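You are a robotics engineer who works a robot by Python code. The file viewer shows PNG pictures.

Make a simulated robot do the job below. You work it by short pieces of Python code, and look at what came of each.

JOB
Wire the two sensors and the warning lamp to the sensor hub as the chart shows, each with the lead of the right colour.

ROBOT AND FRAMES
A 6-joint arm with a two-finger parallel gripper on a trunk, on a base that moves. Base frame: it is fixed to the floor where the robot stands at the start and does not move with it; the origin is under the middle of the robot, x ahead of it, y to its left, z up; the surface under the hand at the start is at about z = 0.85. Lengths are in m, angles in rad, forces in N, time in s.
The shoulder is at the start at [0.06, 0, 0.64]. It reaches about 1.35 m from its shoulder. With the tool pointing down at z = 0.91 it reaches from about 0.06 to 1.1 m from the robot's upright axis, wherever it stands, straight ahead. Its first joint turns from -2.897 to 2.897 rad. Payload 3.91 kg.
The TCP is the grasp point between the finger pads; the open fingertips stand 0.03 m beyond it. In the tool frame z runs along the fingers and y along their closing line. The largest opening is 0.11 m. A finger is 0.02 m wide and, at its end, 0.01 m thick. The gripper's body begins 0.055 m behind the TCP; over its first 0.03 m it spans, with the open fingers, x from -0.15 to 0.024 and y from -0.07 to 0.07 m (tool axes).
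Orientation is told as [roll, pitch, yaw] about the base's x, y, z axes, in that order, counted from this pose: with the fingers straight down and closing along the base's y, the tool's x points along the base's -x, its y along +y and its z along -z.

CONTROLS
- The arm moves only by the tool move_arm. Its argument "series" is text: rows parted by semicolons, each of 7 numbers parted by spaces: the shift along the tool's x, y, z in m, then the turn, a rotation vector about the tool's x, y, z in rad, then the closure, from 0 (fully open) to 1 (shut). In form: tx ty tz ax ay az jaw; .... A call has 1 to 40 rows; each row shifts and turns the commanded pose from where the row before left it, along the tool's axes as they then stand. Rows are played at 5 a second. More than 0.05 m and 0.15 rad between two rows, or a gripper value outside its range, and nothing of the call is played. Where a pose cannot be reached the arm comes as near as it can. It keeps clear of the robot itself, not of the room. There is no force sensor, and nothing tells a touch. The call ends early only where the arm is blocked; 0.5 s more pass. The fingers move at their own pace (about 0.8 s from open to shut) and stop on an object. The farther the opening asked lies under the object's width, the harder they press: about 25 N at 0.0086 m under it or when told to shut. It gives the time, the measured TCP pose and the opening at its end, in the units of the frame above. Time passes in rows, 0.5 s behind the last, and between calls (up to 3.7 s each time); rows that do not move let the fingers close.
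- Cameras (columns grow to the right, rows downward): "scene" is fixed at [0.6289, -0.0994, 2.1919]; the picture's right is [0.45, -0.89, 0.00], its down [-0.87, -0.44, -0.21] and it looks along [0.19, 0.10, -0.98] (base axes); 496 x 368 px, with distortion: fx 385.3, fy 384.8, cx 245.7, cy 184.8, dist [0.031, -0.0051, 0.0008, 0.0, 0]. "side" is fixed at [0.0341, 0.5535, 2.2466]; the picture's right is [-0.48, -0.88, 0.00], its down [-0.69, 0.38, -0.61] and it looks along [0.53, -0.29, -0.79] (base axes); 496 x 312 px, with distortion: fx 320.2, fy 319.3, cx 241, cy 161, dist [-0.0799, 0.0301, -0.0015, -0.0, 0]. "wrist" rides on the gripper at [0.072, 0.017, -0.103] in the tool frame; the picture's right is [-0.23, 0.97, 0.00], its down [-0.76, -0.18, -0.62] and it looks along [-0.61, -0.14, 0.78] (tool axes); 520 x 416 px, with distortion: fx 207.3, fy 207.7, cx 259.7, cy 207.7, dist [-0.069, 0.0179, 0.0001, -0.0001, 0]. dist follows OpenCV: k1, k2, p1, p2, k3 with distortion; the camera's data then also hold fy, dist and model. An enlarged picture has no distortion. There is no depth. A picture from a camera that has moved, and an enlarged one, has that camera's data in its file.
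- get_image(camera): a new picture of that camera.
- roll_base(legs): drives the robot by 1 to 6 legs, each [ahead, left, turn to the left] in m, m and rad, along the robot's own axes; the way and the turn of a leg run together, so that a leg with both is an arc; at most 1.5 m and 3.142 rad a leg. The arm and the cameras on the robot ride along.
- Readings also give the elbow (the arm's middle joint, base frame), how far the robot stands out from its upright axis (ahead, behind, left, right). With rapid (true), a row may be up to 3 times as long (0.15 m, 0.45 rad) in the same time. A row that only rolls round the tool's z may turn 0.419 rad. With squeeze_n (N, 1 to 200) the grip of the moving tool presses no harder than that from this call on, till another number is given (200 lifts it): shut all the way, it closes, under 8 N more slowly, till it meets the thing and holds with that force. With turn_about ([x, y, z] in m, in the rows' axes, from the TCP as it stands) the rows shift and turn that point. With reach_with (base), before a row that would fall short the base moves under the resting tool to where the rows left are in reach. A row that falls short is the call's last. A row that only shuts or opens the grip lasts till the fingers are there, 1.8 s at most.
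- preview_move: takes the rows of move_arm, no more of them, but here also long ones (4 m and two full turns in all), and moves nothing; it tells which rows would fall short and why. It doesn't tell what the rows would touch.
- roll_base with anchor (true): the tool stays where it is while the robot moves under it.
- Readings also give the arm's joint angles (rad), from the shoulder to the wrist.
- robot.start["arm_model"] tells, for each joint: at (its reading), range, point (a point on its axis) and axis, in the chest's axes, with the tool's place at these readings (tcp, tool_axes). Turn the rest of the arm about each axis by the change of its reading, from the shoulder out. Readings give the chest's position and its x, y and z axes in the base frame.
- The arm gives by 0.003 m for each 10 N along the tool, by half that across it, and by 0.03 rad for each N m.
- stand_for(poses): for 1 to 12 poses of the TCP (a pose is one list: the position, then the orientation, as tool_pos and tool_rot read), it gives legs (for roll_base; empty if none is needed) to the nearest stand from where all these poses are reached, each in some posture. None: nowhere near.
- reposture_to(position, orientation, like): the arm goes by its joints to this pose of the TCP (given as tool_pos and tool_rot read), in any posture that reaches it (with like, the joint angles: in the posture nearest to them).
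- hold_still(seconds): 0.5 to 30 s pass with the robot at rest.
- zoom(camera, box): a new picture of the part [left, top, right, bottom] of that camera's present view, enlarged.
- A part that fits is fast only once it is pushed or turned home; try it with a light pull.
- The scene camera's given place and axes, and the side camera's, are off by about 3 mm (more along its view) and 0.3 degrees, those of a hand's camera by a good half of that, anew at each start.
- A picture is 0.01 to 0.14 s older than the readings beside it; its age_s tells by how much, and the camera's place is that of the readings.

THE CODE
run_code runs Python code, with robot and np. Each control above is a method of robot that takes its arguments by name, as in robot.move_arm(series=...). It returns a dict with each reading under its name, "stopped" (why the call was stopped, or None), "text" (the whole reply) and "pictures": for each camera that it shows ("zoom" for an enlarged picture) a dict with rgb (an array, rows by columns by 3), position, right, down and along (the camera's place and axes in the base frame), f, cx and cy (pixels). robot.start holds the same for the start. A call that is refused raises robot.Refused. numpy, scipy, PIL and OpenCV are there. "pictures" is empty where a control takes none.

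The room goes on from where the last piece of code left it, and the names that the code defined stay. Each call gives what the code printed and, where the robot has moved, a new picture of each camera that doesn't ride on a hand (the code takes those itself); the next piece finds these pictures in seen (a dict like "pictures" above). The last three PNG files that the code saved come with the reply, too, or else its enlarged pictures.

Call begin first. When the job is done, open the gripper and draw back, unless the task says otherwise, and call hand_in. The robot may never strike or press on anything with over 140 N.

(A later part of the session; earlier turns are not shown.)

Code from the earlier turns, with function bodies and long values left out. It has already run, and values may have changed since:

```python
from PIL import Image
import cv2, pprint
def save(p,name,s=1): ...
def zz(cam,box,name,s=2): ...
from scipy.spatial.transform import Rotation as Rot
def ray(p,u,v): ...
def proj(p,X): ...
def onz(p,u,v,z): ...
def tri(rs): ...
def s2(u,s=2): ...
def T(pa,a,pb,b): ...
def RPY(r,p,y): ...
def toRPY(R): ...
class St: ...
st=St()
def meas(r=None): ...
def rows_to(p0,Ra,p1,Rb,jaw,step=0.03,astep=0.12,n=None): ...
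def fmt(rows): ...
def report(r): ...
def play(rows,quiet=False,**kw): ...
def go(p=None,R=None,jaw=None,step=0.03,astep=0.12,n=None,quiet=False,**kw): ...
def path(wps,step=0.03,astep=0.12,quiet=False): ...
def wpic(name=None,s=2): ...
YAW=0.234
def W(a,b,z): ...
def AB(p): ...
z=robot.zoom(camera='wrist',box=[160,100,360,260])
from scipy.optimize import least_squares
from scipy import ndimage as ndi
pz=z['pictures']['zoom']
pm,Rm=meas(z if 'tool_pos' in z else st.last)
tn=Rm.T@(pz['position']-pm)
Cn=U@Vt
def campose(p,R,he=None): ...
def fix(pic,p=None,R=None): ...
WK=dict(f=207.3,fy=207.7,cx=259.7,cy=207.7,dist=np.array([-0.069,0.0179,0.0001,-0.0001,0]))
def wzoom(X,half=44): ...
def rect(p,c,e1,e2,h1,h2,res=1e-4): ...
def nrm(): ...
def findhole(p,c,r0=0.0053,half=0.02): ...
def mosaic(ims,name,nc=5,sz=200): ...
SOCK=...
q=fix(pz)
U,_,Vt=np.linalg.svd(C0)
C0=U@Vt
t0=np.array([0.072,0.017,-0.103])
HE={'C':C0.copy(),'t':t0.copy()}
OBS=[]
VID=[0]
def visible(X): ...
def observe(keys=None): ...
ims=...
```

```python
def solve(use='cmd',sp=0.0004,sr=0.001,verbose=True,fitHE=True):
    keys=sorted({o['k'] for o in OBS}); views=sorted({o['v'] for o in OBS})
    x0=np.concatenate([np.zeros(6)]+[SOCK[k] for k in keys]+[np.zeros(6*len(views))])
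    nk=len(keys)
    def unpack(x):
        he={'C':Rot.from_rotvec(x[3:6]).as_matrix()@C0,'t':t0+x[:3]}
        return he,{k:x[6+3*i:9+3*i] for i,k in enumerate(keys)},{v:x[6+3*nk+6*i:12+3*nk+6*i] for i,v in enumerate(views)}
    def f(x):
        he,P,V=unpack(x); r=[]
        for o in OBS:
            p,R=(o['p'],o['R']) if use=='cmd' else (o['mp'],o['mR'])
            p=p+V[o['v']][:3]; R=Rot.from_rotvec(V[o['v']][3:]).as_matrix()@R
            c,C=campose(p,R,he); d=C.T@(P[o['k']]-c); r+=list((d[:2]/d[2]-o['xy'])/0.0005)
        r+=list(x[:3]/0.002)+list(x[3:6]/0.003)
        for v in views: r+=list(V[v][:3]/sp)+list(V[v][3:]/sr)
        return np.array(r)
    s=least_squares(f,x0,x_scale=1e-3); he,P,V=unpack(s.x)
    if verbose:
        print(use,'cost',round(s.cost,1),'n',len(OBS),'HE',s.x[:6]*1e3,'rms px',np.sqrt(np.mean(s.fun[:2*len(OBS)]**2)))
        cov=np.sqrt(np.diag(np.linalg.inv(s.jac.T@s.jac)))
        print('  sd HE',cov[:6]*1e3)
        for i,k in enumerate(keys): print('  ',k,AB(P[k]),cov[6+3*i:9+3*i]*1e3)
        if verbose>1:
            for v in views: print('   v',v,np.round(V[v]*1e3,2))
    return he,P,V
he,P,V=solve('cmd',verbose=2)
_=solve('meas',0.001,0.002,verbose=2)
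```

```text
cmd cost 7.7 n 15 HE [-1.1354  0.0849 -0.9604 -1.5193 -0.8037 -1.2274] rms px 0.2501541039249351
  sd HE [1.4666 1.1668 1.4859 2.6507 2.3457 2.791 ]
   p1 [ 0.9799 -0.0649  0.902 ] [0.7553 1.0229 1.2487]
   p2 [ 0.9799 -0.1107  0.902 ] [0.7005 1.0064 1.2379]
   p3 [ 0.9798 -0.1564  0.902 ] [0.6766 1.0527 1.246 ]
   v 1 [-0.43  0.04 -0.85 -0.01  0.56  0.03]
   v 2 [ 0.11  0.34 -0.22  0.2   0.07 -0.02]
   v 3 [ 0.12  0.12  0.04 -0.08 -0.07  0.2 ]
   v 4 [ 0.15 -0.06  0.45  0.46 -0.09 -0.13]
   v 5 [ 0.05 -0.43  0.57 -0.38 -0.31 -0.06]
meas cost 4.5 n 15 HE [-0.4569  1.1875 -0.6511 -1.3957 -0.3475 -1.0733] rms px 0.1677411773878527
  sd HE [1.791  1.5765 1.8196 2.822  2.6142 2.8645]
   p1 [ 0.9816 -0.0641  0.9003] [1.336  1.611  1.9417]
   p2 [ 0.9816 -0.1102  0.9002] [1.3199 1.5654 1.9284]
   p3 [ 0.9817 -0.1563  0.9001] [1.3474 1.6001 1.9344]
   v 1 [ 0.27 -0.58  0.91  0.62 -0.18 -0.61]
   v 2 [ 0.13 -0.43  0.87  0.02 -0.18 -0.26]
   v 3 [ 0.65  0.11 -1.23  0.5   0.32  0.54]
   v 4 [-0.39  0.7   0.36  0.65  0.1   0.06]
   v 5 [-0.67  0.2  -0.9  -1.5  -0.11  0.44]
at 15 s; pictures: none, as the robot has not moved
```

```python
HE=he
for k in P: SOCK[k]=P[k]
SOCK['prox']=W(0.980,-0.352,0.902); SOCK['lamp']=W(0.980,-0.482,0.902); SOCK['light']=W(0.980,0.136,0.902)
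ims=[]
for (a,b,zv,r,p,y) in [(0.90,-0.26,0.94,0,-0.5,0.1),(0.92,-0.355,0.94,0,-0.25,0),(0.90,-0.39,0.93,0,-0.55,0.0),(0.92,-0.485,0.95,0,-0.3,0),(0.91,-0.44,0.94,0,-0.45,-0.35),(0.91,-0.41,0.94,0,-0.45,0.45)]:
    go(W(a,b,zv),RPY(r,p,YAW+y)); st.last=robot.hold_still(seconds=0.5); ims+=observe(['p1','p3','prox','lamp'])
mosaic(ims,'a.png')
wpic('b.png')
```

```text
t 16.9 pos [ 0.9363 -0.0431  0.9403] rot [0.006, -0.502, 0.333] w 0.1099 err mm [0.5 1.1 0.3] aerr [ 0.0056 -0.0002  0.0019] stopped None
   6 p1 [ 0.9799 -0.0677  0.9018] r 5.27 res 0.05 sc 0.98
   6 lamp [ 0.98   -0.4827  0.9026] r 5.28 res 0.05 sc 0.97
t 18.9 pos [ 0.9774 -0.1323  0.9409] rot [0.006, -0.252, 0.233] w 0.1099 err mm [ 0.2 -0.3  0.9] aerr [ 0.0061 -0.0006  0.0005] stopped None
   7 p3 [ 0.9798 -0.1586  0.9018] r 5.32 res 0.06 sc 0.93
   7 prox [ 0.98   -0.3535  0.9025] r 5.32 res 0.05 sc 0.81
t 20.7 pos [ 0.9662 -0.1713  0.9295] rot [0.005, -0.547, 0.23] w 0.1099 err mm [ 0.3 -0.6 -0.5] aerr [ 0.0035  0.0039 -0.0014] stopped None
   8 prox [ 0.98   -0.3535  0.9029] r 5.29 res 0.05 sc 0.92
t 22.6 pos [ 1.0065 -0.26    0.9494] rot [0.002, -0.301, 0.233] w 0.1099 err mm [-0.9 -1.5 -0.6] aerr [ 0.0021 -0.0005 -0.0004] stopped None
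   9 lamp [ 0.98   -0.4819  0.903 ] r 5.30 res 0.06 sc 0.84
t 24.3 pos [ 0.9886 -0.2179  0.9385] rot [-0.001, -0.451, -0.118] w 0.1099 err mm [ 1.4 -0.9 -1.5] aerr [-0.001  -0.0009 -0.0024] stopped None
   10 lamp [ 0.98   -0.4807  0.9035] r 5.26 res 0.05 sc 0.93
t 26.9 pos [ 0.9801 -0.1888  0.9394] rot [0.005, -0.451, 0.682] w 0.1099 err mm [-0.2 -1.  -0.6] aerr [0.0041 0.0021 0.0002] stopped None
   11 prox [ 0.98   -0.3535  0.9031] r 5.26 res 0.05 sc 0.93
at 27 s; pictures: scene, side, a.png, b.png
```

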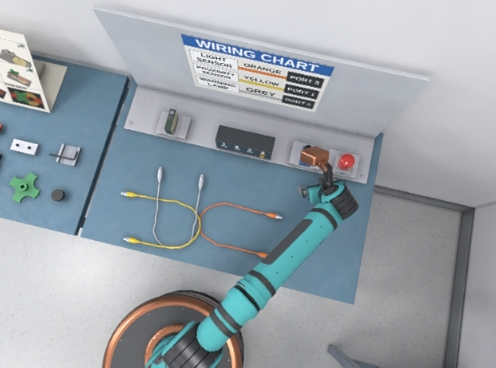

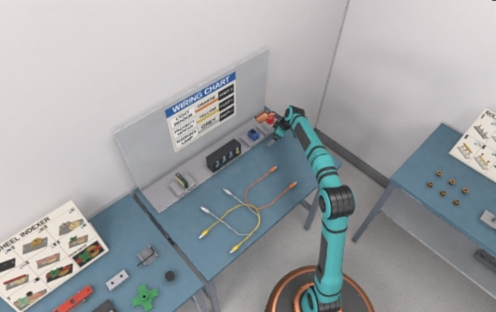

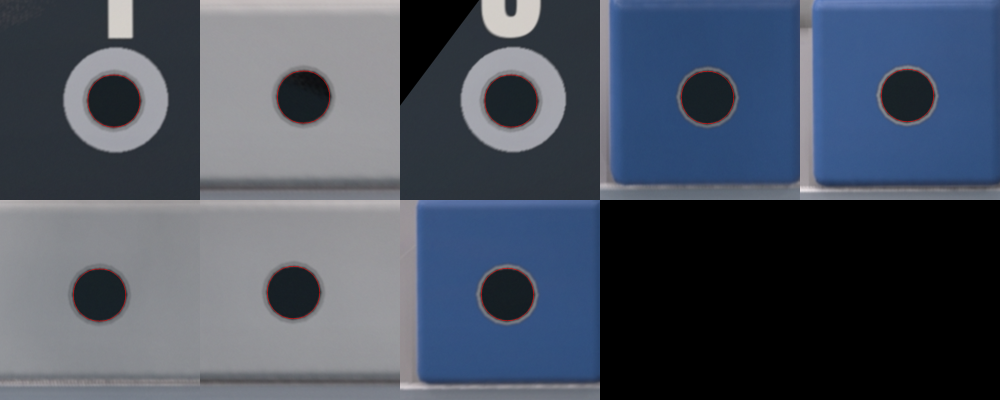

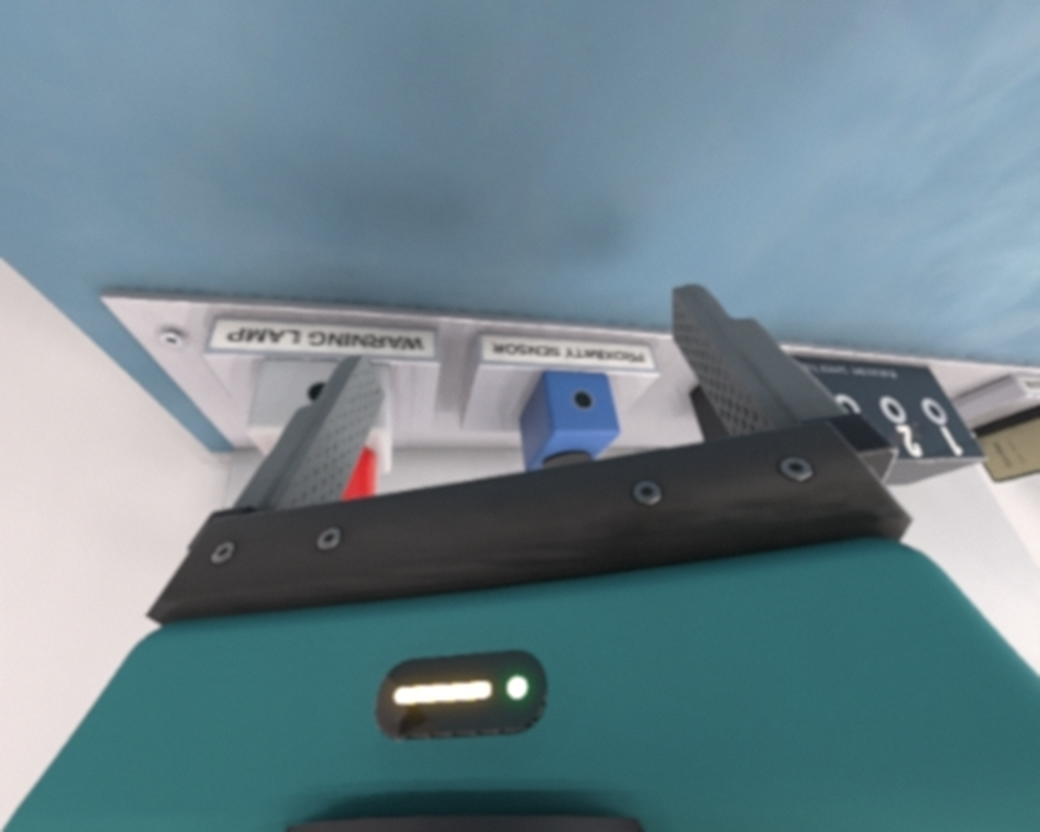

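```python
ims=[]
go(W(0.88,-0.2,0.96),RPY(0,-0.45,YAW))
for (a,b,zv,r,p,y) in [(0.90,0.03,0.94,0,-0.5,0.1),(0.92,0.136,0.95,0,-0.25,0),(0.92,0.17,0.94,0,-0.45,-0.35),(0.92,0.10,0.94,0,-0.45,0.5),(0.91,0.136,0.92,0,-0.7,0.0)]:
    go(W(a,b,zv),RPY(r,p,YAW+y)); st.last=robot.hold_still(seconds=0.5); ims+=observe(['p1','p3','light'])
mosaic(ims,'a.png')
wpic('b.png')
he,P,V=solve('cmd',0.0005,0.002,verbose=2)
_=solve('meas',0.001,0.002,verbose=1)
```

```text
t 29.7 pos [0.9026 0.0092 0.9594] rot [0.0, -0.452, 0.232] w 0.1099 err mm [ 0.2 -0.3 -0.6] aerr [ 0.0005 -0.0019 -0.002 ] stopped None
t 32.6 pos [0.8679 0.2367 0.9389] rot [-0.004, -0.499, 0.338] w 0.1099 err mm [-0.6 -1.2 -1.1] aerr [-0.0036 -0.0002  0.0021] stopped None
   12 p3 [ 0.9798 -0.1536  0.9016] r 5.29 res 0.06 sc 0.97
t 34.5 pos [0.8631 0.3449 0.9495] rot [-0.005, -0.248, 0.234] w 0.1099 err mm [-0.3 -0.7 -0.5] aerr [-0.0052  0.0008 -0.0012] stopped None
   13 p1 [ 0.9799 -0.0616  0.902 ] r 5.24 res 0.08 sc 0.83
   13 p3 [ 0.9798 -0.1529  0.9015] r 5.24 res 0.09 sc 0.67
   13 light [0.98   0.1373 0.9032] r 5.28 res 0.06 sc 0.89
t 36.2 pos [0.8553 0.3771 0.9398] rot [0.003, -0.449, -0.114] w 0.1099 err mm [-0.2 -1.6 -0.2] aerr [0.0028 0.0007 0.0033] stopped None
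   14 light [0.98   0.1372 0.9021] r 5.31 res 0.05 sc 0.91
t 38.8 pos [0.8722 0.3107 0.941 ] rot [-0.003, -0.449, 0.738] w 0.1099 err mm [0.5 0.1 1. ] aerr [-0.0027 -0.0011  0.0027] stopped None
   15 light [0.98   0.1368 0.9018] r 5.29 res 0.05 sc 0.87
t 40.8 pos [0.8545 0.3418 0.9194] rot [-0.001, -0.699, 0.233] w 0.1099 err mm [ 0.8 -1.5 -0.6] aerr [-0.001   0.0008 -0.0016] stopped None
   16 p1 [ 0.9799 -0.0618  0.9012] r 5.29 res 0.06 sc 0.86
   16 p3 [ 0.9798 -0.1529  0.9009] r 5.27 res 0.05 sc 0.85
   16 light [0.98   0.1376 0.902 ] r 5.35 res 0.05 sc 0.74
cmd cost 15.8 n 32 HE [-0.0081  0.3338 -1.7589 -0.2288 -0.7333 -1.5786] rms px 0.20962375722653315
  sd HE [0.7826 0.8737 1.0126 1.43   2.5118 1.1998]
   lamp [ 0.9791 -0.4814  0.9032] [1.1373 0.9012 1.2787]
   light [0.9807 0.1371 0.9013] [0.6825 0.8389 1.1053]
   p1 [ 0.9803 -0.0645  0.9011] [0.6272 0.8364 1.0609]
   p2 [ 0.9803 -0.1106  0.9011] [0.629  0.8341 1.0635]
   p3 [ 0.9803 -0.1568  0.9011] [0.6368 0.8196 1.0681]
   prox [ 0.9796 -0.3535  0.9026] [1.0886 0.8989 1.226 ]
   v 1 [-0.4   0.07 -0.85  0.42  1.52 -0.17]
   v 2 [ 0.4   0.49 -0.41  0.91  0.24 -0.18]
   v 3 [ 0.23  0.52 -0.14  0.65  0.07  0.93]
   v 4 [ 0.21 -0.45  0.35  1.13 -0.14 -0.66]
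   v 5 [ 0.05 -0.41  0.23 -0.15 -0.26 -0.34]
   v 6 [-0.14  0.75  0.27  1.24 -0.07  3.25]
   v 7 [ 0.19  0.08  0.12  0.45 -0.14 -0.57]
   v 8 [ 0.08 -0.12  0.09  0.02 -0.13 -0.21]
   v 9 [-0.04  0.38  0.02  0.29  0.01  0.36]
   v 10 [-0.24 -0.75 -0.04 -0.43  0.19 -1.02]
   v 11 [-0.07  0.01 -0.09 -0.1   0.12  0.08]
   v 12 [-0.23 -0.51  0.18 -0.8  -0.21 -1.59]
   v 13 [-0.42 -0.07 -0.21 -2.11  0.04  0.62]
   v 14 [ 0.14  0.29  0.1   0.15 -0.2   0.36]
   v 15 [ 0.17  0.07  0.32  0.3  -0.37 -0.08]
   v 16 [ 0.06 -0.36  0.05 -1.59 -0.43 -0.58]
meas cost 8.9 n 32 HE [-0.683   1.1559 -0.7181  0.1695 -0.2882 -1.6796] rms px 0.1414315629777316
  sd HE [1.1117 1.267  1.4185 1.8481 2.5732 1.558 ]
   lamp [ 0.982  -0.4825  0.9   ] [2.0009 1.4406 1.9135]
   light [0.9813 0.1371 0.9007] [1.12   1.2973 1.5856]
   p1 [ 0.9814 -0.0642  0.9006] [0.9987 1.2918 1.5173]
   p2 [ 0.9814 -0.1102  0.9006] [1.0035 1.2878 1.5224]
   p3 [ 0.9814 -0.1562  0.9006] [1.0192 1.2771 1.5317]
   prox [ 0.9812 -0.3531  0.9013] [1.9242 1.4619 1.9399]
at 41 s; pictures: scene, side, a.png, b.png
```

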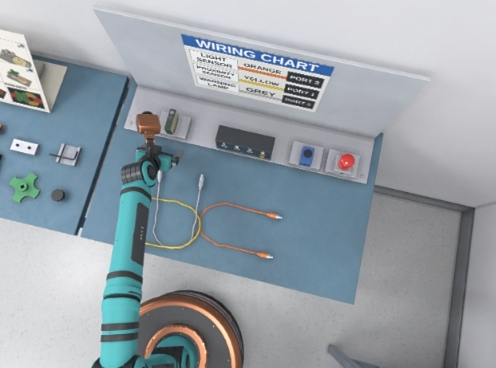

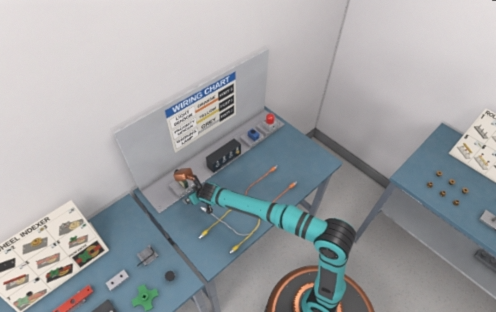

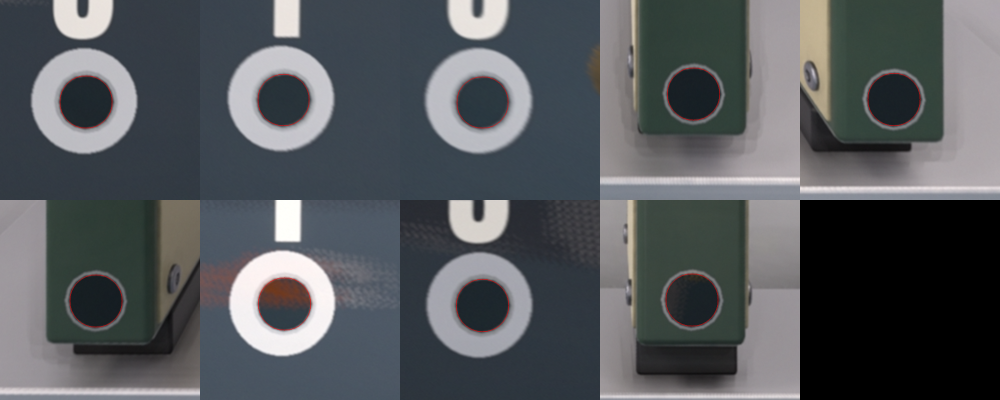

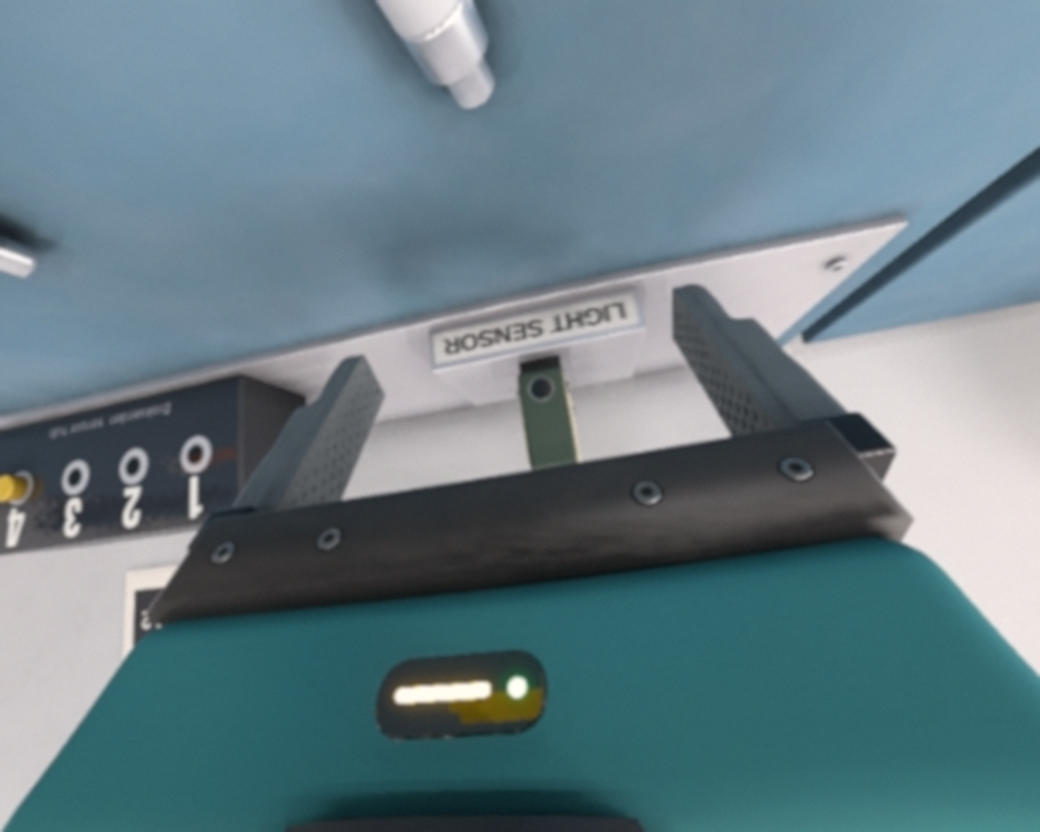

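```python
HE=he
for k in P: SOCK[k]=P[k].copy()
g2=W(0.84,-0.012,0.858)
go(W(0.86,0.10,0.97),RPY(0,-0.3,YAW))
go(g2+[0,0,0.065],RPY(0,-0.15,YAW+0.1)); st.last=robot.hold_still(seconds=0.5)
qa=wzoom(g2,60); save(qa,'a.png',2)
go(g2+[0,0,0.06],RPY(0,-0.15,YAW+0.1-1.3)); st.last=robot.hold_still(seconds=0.5)
qb=wzoom(g2,60); save(qb,'b.png',2)
go(g2+[0,0,0.06],RPY(0,-0.15,YAW+0.1+1.5)); st.last=robot.hold_still(seconds=0.5)
qc=wzoom(g2,60); save(qc,'c.png',2)
```

```text
t 42.6 pos [0.8139 0.2946 0.9697] rot [0.0, -0.303, 0.232] w 0.1099 err mm [ 0.5 -2.1 -0.3] aerr [ 0.0007 -0.0029 -0.002 ] stopped None
t 44.1 pos [0.8201 0.1829 0.9227] rot [0.004, -0.152, 0.333] w 0.1099 err mm [ 0.2 -0.2 -0.3] aerr [ 0.0044 -0.0006 -0.0004] stopped None
t 47.3 pos [0.8195 0.182  0.9176] rot [0.005, -0.148, -0.968] w 0.1099 err mm [-0.4 -1.1 -0.4] aerr [ 0.0045 -0.0029 -0.0013] stopped None
t 53.2 pos [0.8199 0.182  0.9175] rot [-0.003, -0.151, 1.837] w 0.1099 err mm [ 0.  -1.1 -0.5] aerr [ 0.0017 -0.0026  0.0026] stopped None
at 54 s; pictures: scene, side, a.png, b.png, c.png
```

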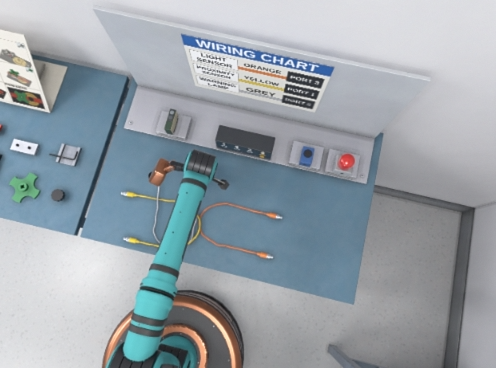

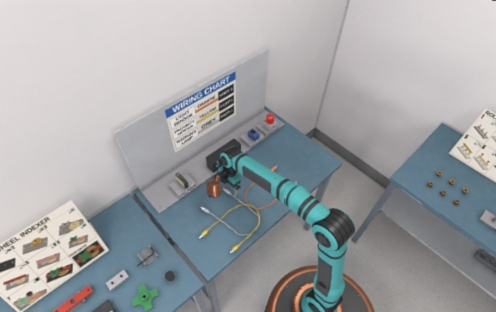

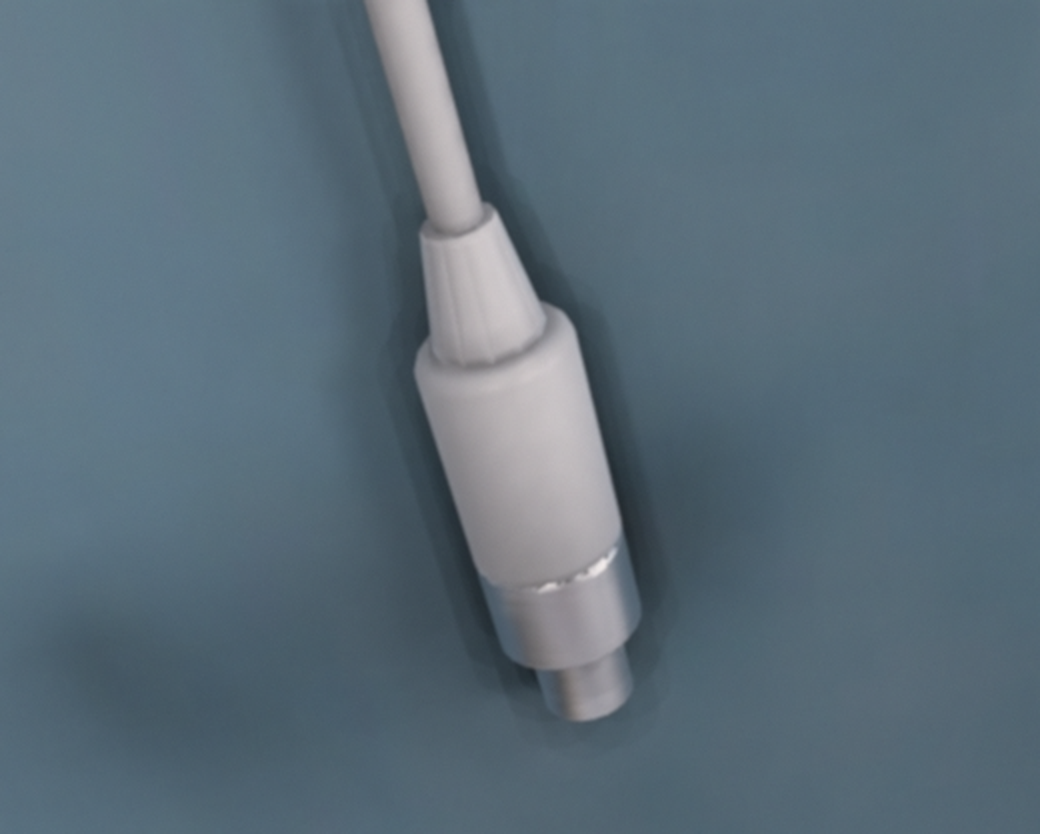

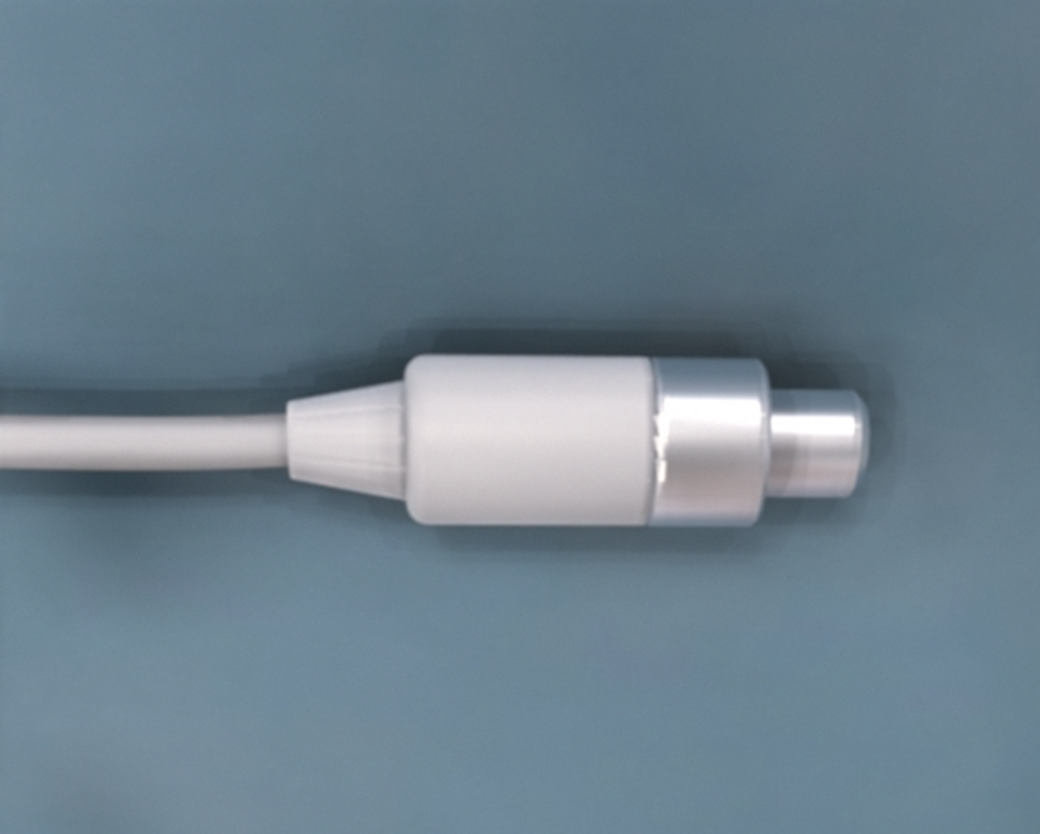

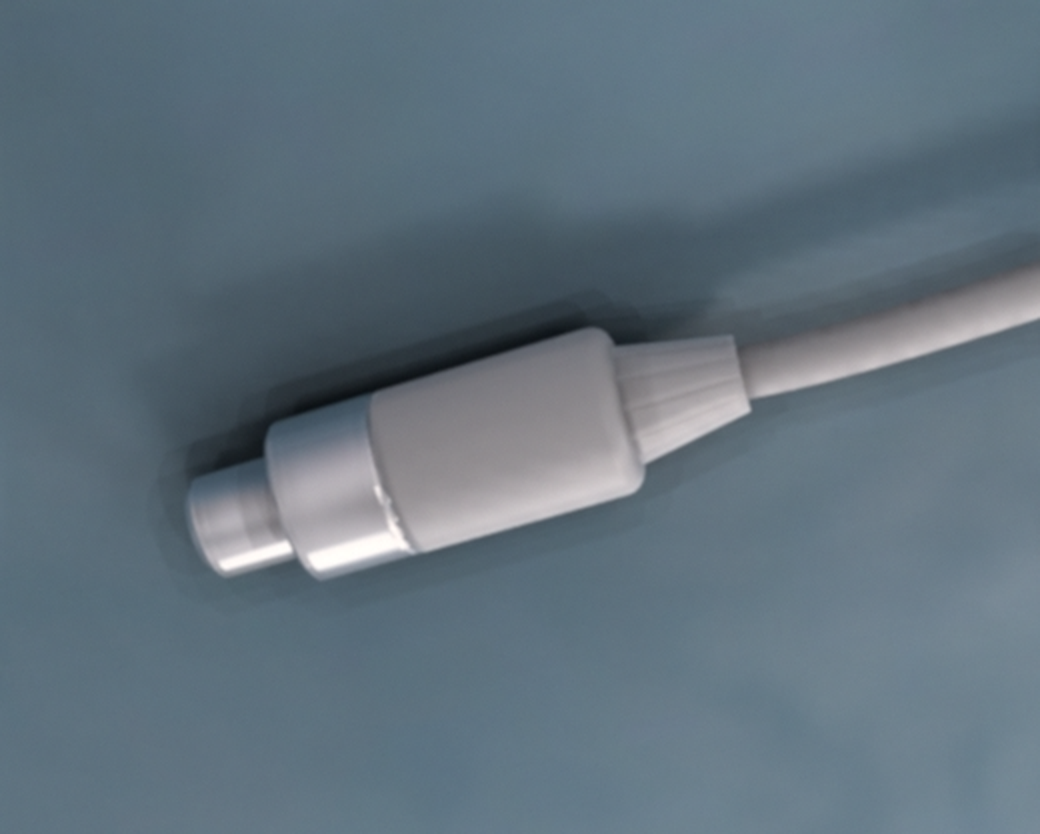

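```python
def T3(l): return tri([ray(p,s2(u),s2(v)) for p,(u,v) in l])
A1=T3([(qa,(459,220)),(qb,(288,439)),(qc,(743,373))]); A2=T3([(qa,(551.5,554.5)),(qb,(650,442)),(qc,(394.5,473))]); A3=T3([(qa,(590,692)),(qb,(862,443)),(qc,(205,526))])
for A in(A1,A2,A3): print(AB(A[0]),A[1])
ax=A3[0]-A1[0]; L=np.linalg.norm(ax); ax/=L; print(L,ax,np.arctan2(ax[1],ax[0]))
def along(p,uv,X0,ax):
    o,d=ray(p,s2(uv[0]),s2(uv[1])); n=np.cross(ax,d); n/=np.linalg.norm(n)
    s=np.linalg.lstsq(np.stack([ax,-d,n],1),o-X0,rcond=None)[0]; return round(s[0]*1e3,2),round(s[2]*1e3,2)
for n,uv in [('tip top',(853,390)),('tip bot',(850,497)),('nut front top',(760,360)),('nut front bot',(755,525)),('nose base',(770,390)),('nose base',(768,497)),('bound',(651,357)),('bound',(649,527)),('body back',(418,355)),('body back',(420,524)),('relief base',(403,381)),('relief base',(406,499)),('rel end',(287,401)),('rel end',(289,479)),('cable',(200,416)),('cable',(200,471))]:
    print(n,along(qb,uv,A3[0],ax))
```

```text
[ 0.818  -0.0147  0.8591] [0.0002, 0.0006, 0.0007]
[ 0.8528 -0.011   0.8589] [0.0005, 0.0009, 0.0005]
[ 0.873  -0.009   0.8575] [0.0004, 0.0002, 0.0005]
0.055327197138849434 [ 0.9436  0.3298 -0.0295] 0.3362391536408183
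tip top (np.float64(-1.4), np.float64(4.89))
tip bot (np.float64(-1.16), np.float64(-5.13))
nut front top (np.float64(-10.66), np.float64(7.57))
nut front bot (np.float64(-10.57), np.float64(-7.82))
nose base (np.float64(-9.54), np.float64(4.84))
nose base (np.float64(-9.34), np.float64(-5.15))
bound (np.float64(-21.21), np.float64(7.76))
bound (np.float64(-21.08), np.float64(-8.02))
body back (np.float64(-43.4), np.float64(7.76))
body back (np.float64(-43.48), np.float64(-7.76))
relief base (np.float64(-44.86), np.float64(5.42))
relief base (np.float64(-44.79), np.float64(-5.42))
rel end (np.float64(-55.87), np.float64(3.55))
rel end (np.float64(-55.95), np.float64(-3.58))
cable (np.float64(-64.1), np.float64(2.15))
cable (np.float64(-64.36), np.float64(-2.87))
at 54 s; pictures: none, as the robot has not moved
```

```python
ZP=0.8585; TILT=0.10
def jw(w): return 1-w/0.11
def hd(y): return np.array([np.cos(y),np.sin(y),0.])
def grasp_pose(tip,yaw,back=0.031,deep=0.0245,tilt=TILT):
    R=RPY(0,-tilt,yaw); G=np.array([tip[0],tip[1],ZP])-back*hd(yaw)
    return G-R[:,2]*deep,R
tip=A3[0]+0.0003*ax; tip[2]=ZP; yw=np.arctan2(ax[1],ax[0])
gp,gR=grasp_pose(tip,yw)
go(gp+[0,0,0.04],gR,jaw=jw(0.04))
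go(gp+[0,0,0.008],step=0.01); st.last=robot.hold_still(seconds=0.5)
q=wzoom(tip-0.03*hd(yw),70); save(q,'a.png',2)
wpic('b.png')
```

```text
t 56.8 pos [0.8197 0.1808 0.9223] rot [0.005, -0.102, 0.337] w 0.0404 err mm [-0.3 -1.9 -0.6] aerr [ 0.0054 -0.0002  0.0013] stopped None
t 58.1 pos [0.8186 0.1824 0.892 ] rot [0.003, -0.102, 0.338] w 0.0404 err mm [-1.4 -0.3  1.1] aerr [ 0.0035 -0.0009  0.0021] stopped None
at 59 s; pictures: scene, side, a.png, b.png
```

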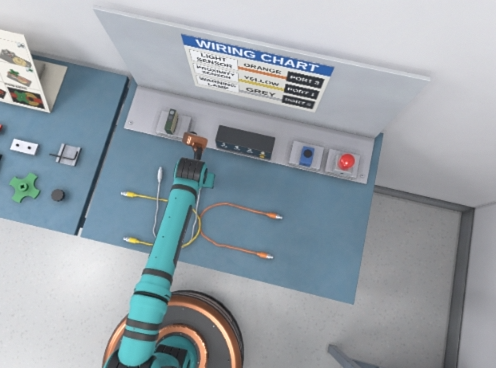

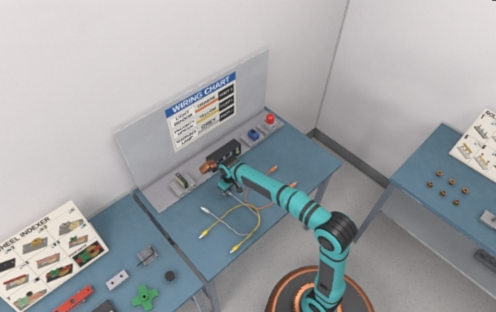

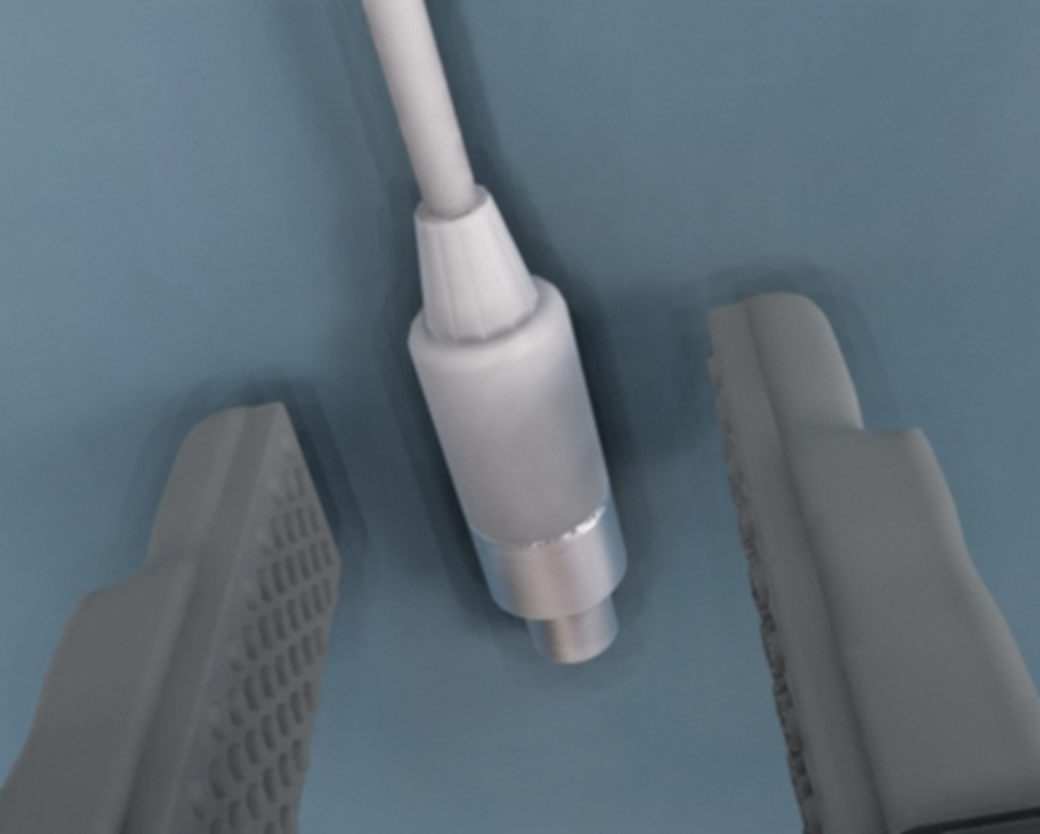

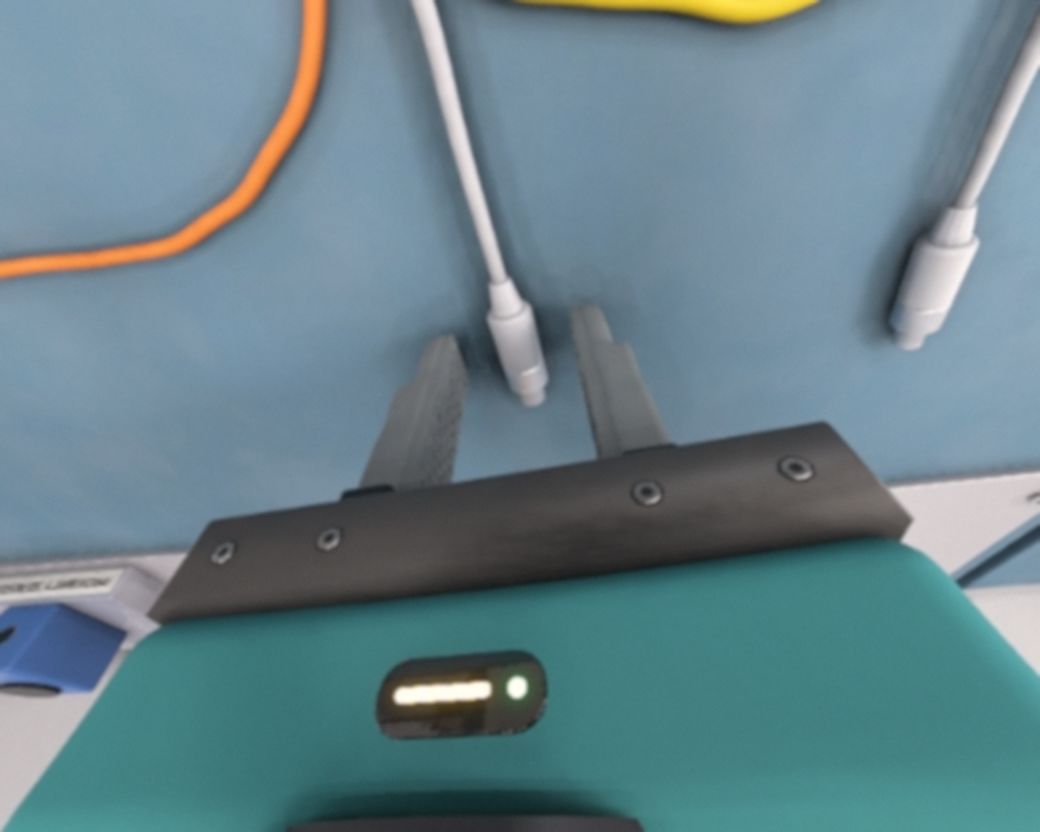

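```python
def tray(q,u,v):
    o,d=ray(q,s2(u),s2(v)); return q['tR'].T@(o-q['tp']),q['tR'].T@d
def tplane(q,u,v,i,val):
    o,d=tray(q,u,v); return o+d*(val-o[i])/d[i]
for uv in[(283,402),(340,563),(709,310)]: print(uv,tplane(q,*uv,2,0.03)*1e3)
go(gp,step=0.004); st.last=robot.hold_still(seconds=0.5)
q0=wzoom(tip-0.03*hd(yw),60); save(q0,'a.png',2)
go(jaw=jw(0.02)); go(jaw=1.0); st.last=robot.hold_still(seconds=0.5); report(st.last)
q1=wzoom(tip-0.03*hd(yw),60); save(q1,'b.png',2)
```

```text
(283, 402) [  9.1118 -21.9415  30.    ]
(340, 563) [-10.354  -22.1894  30.    ]
(709, 310) [ 9.1241 20.5624 30.    ]
t 59.4 pos [0.8195 0.1827 0.8834] rot [0.003, -0.102, 0.336] w 0.0404 err mm [-0.5 -0.   0.5] aerr [ 0.0035 -0.0009  0.0001] stopped None
t 60.4 pos [0.819  0.182  0.8846] rot [0.003, -0.1, 0.336] w 0.0202 err mm [-1.  -0.7  1.7] aerr [0.0028 0.001  0.0001] stopped None
t 61.0 pos [0.819  0.182  0.8845] rot [0.003, -0.1, 0.336] w 0.0143 err mm [-1.  -0.7  1.6] aerr [0.0028 0.001  0.0001] stopped None
t 61.5 pos [0.819  0.1821 0.8845] rot [0.003, -0.1, 0.336] w 0.0143 err mm [-1.  -0.6  1.6] aerr [0.0028 0.001  0.0001] stopped None
at 62 s; pictures: scene, side, a.png, b.png
```

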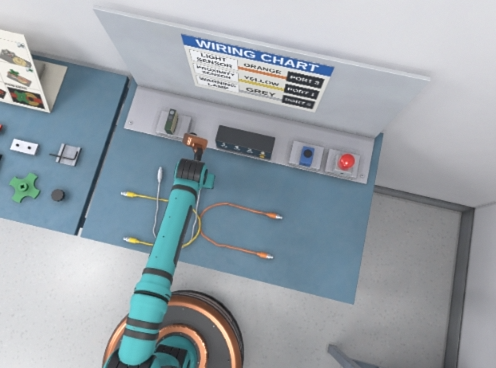

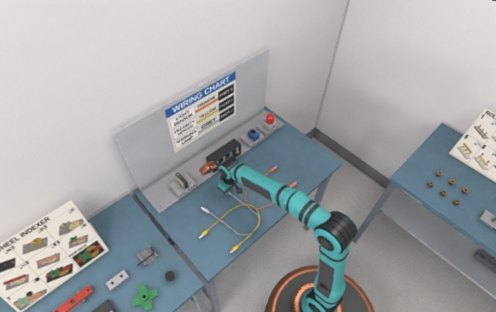

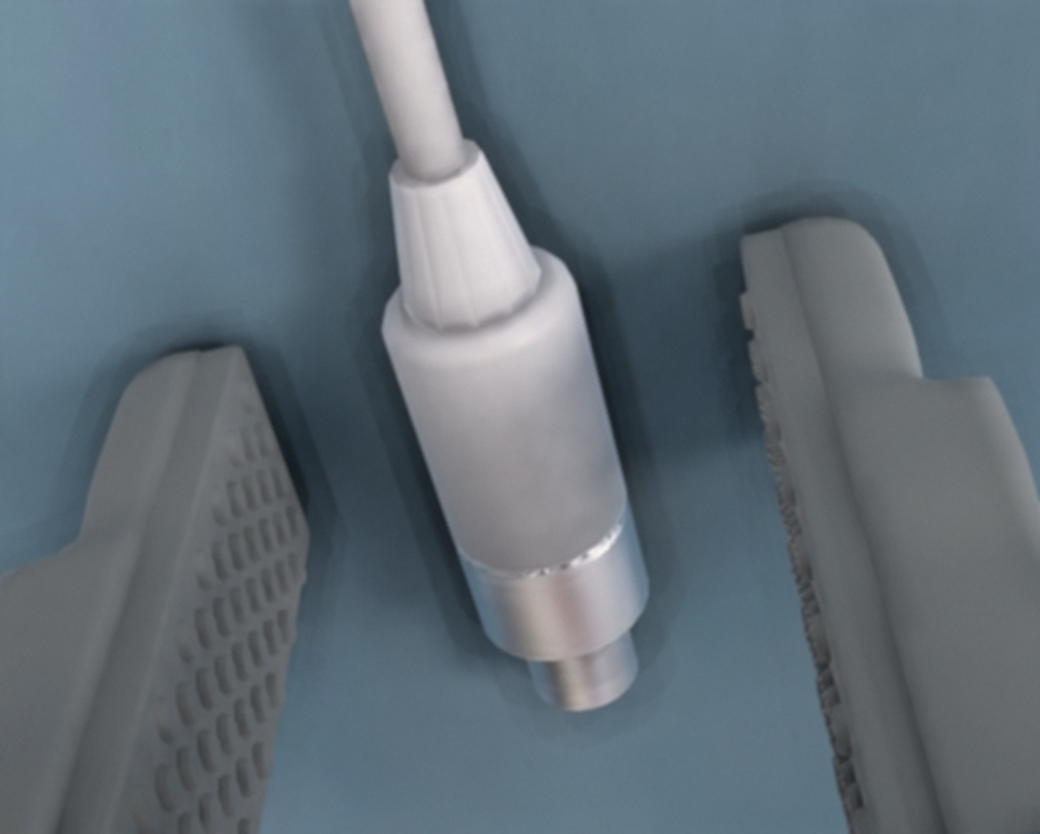

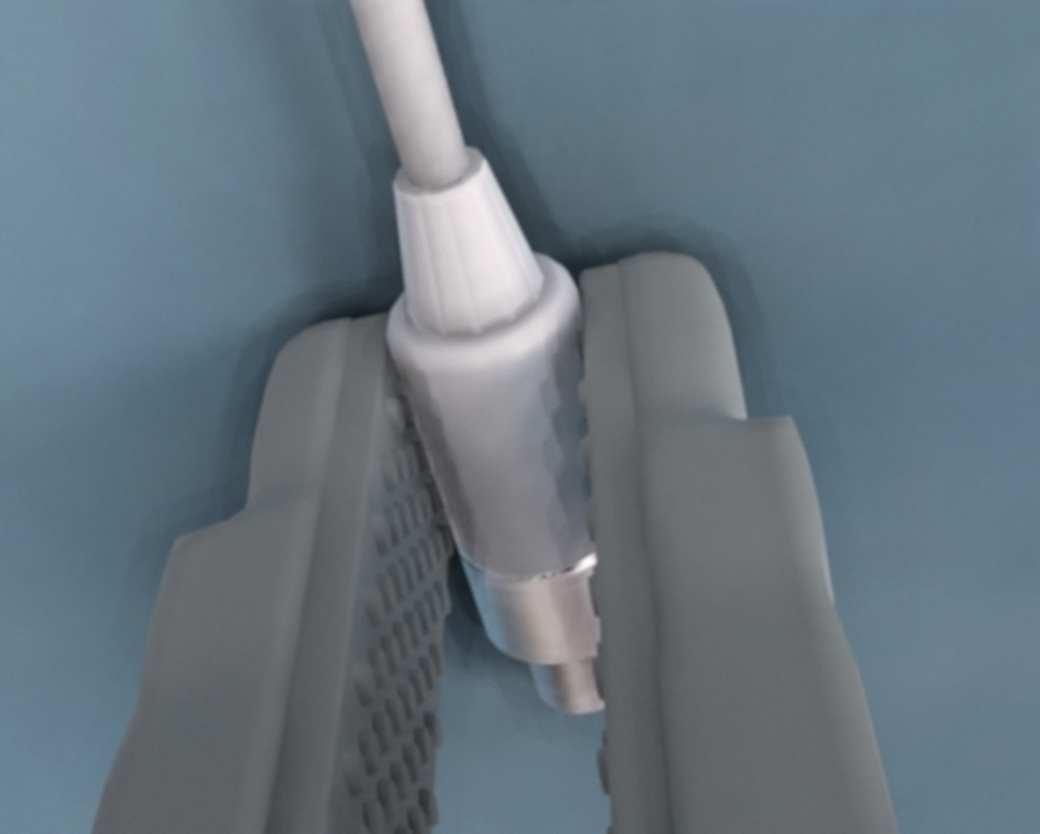

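```python
SEG=[[(0,4.0),(-0.35,4.7),(-1.1,5.0),(-9.7,5.0)],[(-9.6,6.8),(-9.9,7.5),(-10.6,7.75),(-21.1,7.75)],[(-21.2,7.85),(-43.2,7.85),(-44.4,7.4),(-44.9,6.4)],[(-44.9,5.45),(-55.9,3.55)]]
TH=np.linspace(0,2*np.pi,72,endpoint=False)
def frame(yaw,pit):
    a=np.array([np.cos(yaw)*np.cos(pit),np.sin(yaw)*np.cos(pit),np.sin(pit)]); l=np.array([-np.sin(yaw),np.cos(yaw),0]); return np.stack([a,l,np.cross(a,l)],1)
def circ(s,r): return np.stack([np.full(len(TH),s),r*np.cos(TH),r*np.sin(TH)],1)*1e-3
def model_pts(q,x):
    F=frame(x[3],x[4]); out=[]; hulls=[]
    for sg in SEG:
        L=np.vstack([circ(*c) for c in sg]); uv=proj(q,x[:3]+L@F.T).astype(np.float32)
        h=cv2.convexHull(uv,returnPoints=False).ravel(); hulls.append((L[h],uv[h]))
    for i,(L,uv) in enumerate(hulls):
        cen=uv.mean(0); acc=0
        for j in range(len(L)):
            k=(j+1)%len(L); e=uv[k]-uv[j]; ln=np.linalg.norm(e)
            if ln<1e-6: continue
            n=np.array([e[1],-e[0]])/ln
            if n@(uv[j]-cen)<0: n=-n
            while acc<ln:
                t=acc/ln; acc+=4; pt=uv[j]+t*e; Lp=L[j]+t*(L[k]-L[j])
                ins=[m for m,(L2,u2) in enumerate(hulls) if m!=i and cv2.pointPolygonTest(u2,(float(pt[0]),float(pt[1])),True)>-2]
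                if ins or Lp[0]<-0.0555: continue
                out.append((Lp,n))
            acc-=ln
    # boundary nut/body
    L=circ(-21.15,7.8); X=x[:3]+L@F.T; uv=proj(q,X); N=(L*[0,1,1])@F.T; vw=q['position']-X; vw/=np.linalg.norm(vw,axis=1)[:,None]
    for j in range(len(L)):
        if (N[j]@vw[j])/0.0078>0.35:
            e=uv[(j+1)%len(L)]-uv[j-1]; out.append((L[j],np.array([e[1],-e[0]])/np.linalg.norm(e)))
    return np.array([o[0] for o in out]),np.array([o[1] for o in out])
def fingermask(q,w):
    m=np.zeros(q['rgb'].shape[:2],np.uint8)
    for sgn in(1,-1):
        B=np.array([[x,sgn*y-0.0007,z] for x in(-0.0115,0.0105) for y in(w/2-0.0006,w/2+0.016) for z in(0.0305,-0.055)])
        uv=proj(q,q['tp']+B@q['tR'].T).astype(np.int32); cv2.fillConvexPoly(m,cv2.convexHull(uv),1)
    return m
def fitplug(qs,x0,prior,w=None,rng=(10,6,4,3),name=None,held=False):
    x=np.array(x0,float); gs=[ndi.gaussian_filter(np.log(q['rgb'].astype(float)+25),(0.8,0.8,0)) for q in qs]
    ms=[fingermask(q,w) if w else np.zeros(q['rgb'].shape[:2],np.uint8) for q in qs]
    for R_ in rng:
        data=[]
        for q,g,m in zip(qs,gs,ms):
            L,N=model_pts(q,x); uv=proj(q,x[:3]+L@frame(x[3],x[4]).T); tt=np.arange(-R_-1,R_+1.01,0.25); keep=[];tg=[]
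            for j in range(len(L)):
                u,v=uv[j]
                if not(8<u<g.shape[1]-8 and 8<v<g.shape[0]-8): continue
                if m[int(v),int(u)]:
                    Xt=q['tR'].T@(x[:3]+frame(x[3],x[4])@L[j]-q['tp'])
                    if Xt[0]<0.011: continue
                pr=np.stack([ndi.map_coordinates(g[...,c],[v+tt*N[j,1],u+tt*N[j,0]],order=1,mode='nearest') for c in range(3)],1)
                d=np.linalg.norm(ndi.gaussian_filter1d(pr,2,axis=0,order=1),axis=1)*4; d[:4]=0; d[-4:]=0; k=d.argmax()
                if d[k]<0.03 or k in(4,len(d)-5): continue
                keep.append(j); tg.append(uv[j]+tt[k]*N[j])
            data.append((q,L[keep],N[keep],np.array(tg)))
        def f(x):
            r=[((proj(q,x[:3]+L@frame(x[3],x[4]).T)-tg)*N).sum(1)/0.7 for q,L,N,tg in data]
            return np.concatenate(r)
        wts=np.ones(len(f(x)))
        for it in range(4):
            s=least_squares(lambda x:np.concatenate([f(x)*wts*0.4,prior(x)]),x,x_scale=[1e-3]*3+[.02]*2); x=s.x; wts=1/np.sqrt(1+(f(x)/max(1,R_/4))**2)
    res=f(x)
    if name:
        ims=[]
        for q,L,N,tg in data:
            im=cv2.resize(q['rgb'].astype(np.uint8),None,fx=2,fy=2,interpolation=cv2.INTER_CUBIC); L2,_=model_pts(q,x)
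            for u,v in proj(q,x[:3]+L2@frame(x[3],x[4]).T): cv2.circle(im,(int(round(2*u+.5)),int(round(2*v+.5))),1,(255,0,0),-1)
            ims.append(im)
        Image.fromarray(np.hstack(ims) if len(ims)==1 else cv2.resize(np.hstack(ims),None,fx=0.6,fy=0.6)).save(name)
    return x,float(np.median(abs(res))*0.7),len(res)
x0=np.array([*tip,yw,0])
xx,e,n=fitplug([q0],x0,lambda x:np.array([(x[2]-ZP)/0.002,x[4]/0.03]),w=0.04,name='a.png'); print(xx-x0,e,n)
xx,e,n=fitplug([q1],x0,lambda x:np.array([(x[2]-ZP)/0.002,x[4]/0.03]),w=0.0143,name='b.png'); print(xx-x0,e,n)
for qq in(qa,qb,qc,q):
    xx,e,n=fitplug([qq],x0,lambda x:np.array([(x[2]-ZP)/0.002,x[4]/0.03])); print(xx-x0,e,n)
go(st.p+[0,0,0.04],step=0.008); st.last=robot.hold_still(seconds=0.5)
q2=wzoom(tip-0.03*hd(yw)+[0,0,0.04],60); save(q2,'c.png',2)
```

```text
[ 0.0002 -0.0006 -0.0006 -0.0007 -0.0417] 0.24526397559555452 167
[ 0.0019 -0.0003 -0.0018 -0.001  -0.02  ] 0.4993219051506802 69
[-0.0008 -0.0003 -0.0003  0.0024 -0.0387] 0.2376868206469358 148
[-0.0006 -0.0005 -0.0013 -0.0057 -0.0351] 0.2600260123806973 185
[ 0.0002  0.0008 -0.0014  0.0215 -0.0548] 0.4330222445829714 173
[ 0.0001 -0.0004 -0.0006 -0.0001 -0.0348] 0.26283021287848185 142
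t 63.1 pos [0.8188 0.182  0.924 ] rot [0.003, -0.1, 0.336] w 0.0143 err mm [-1.2 -0.7  1.1] aerr [0.0028 0.001  0.0001] stopped None
at 64 s; pictures: scene, side, a.png, b.png, c.png
```

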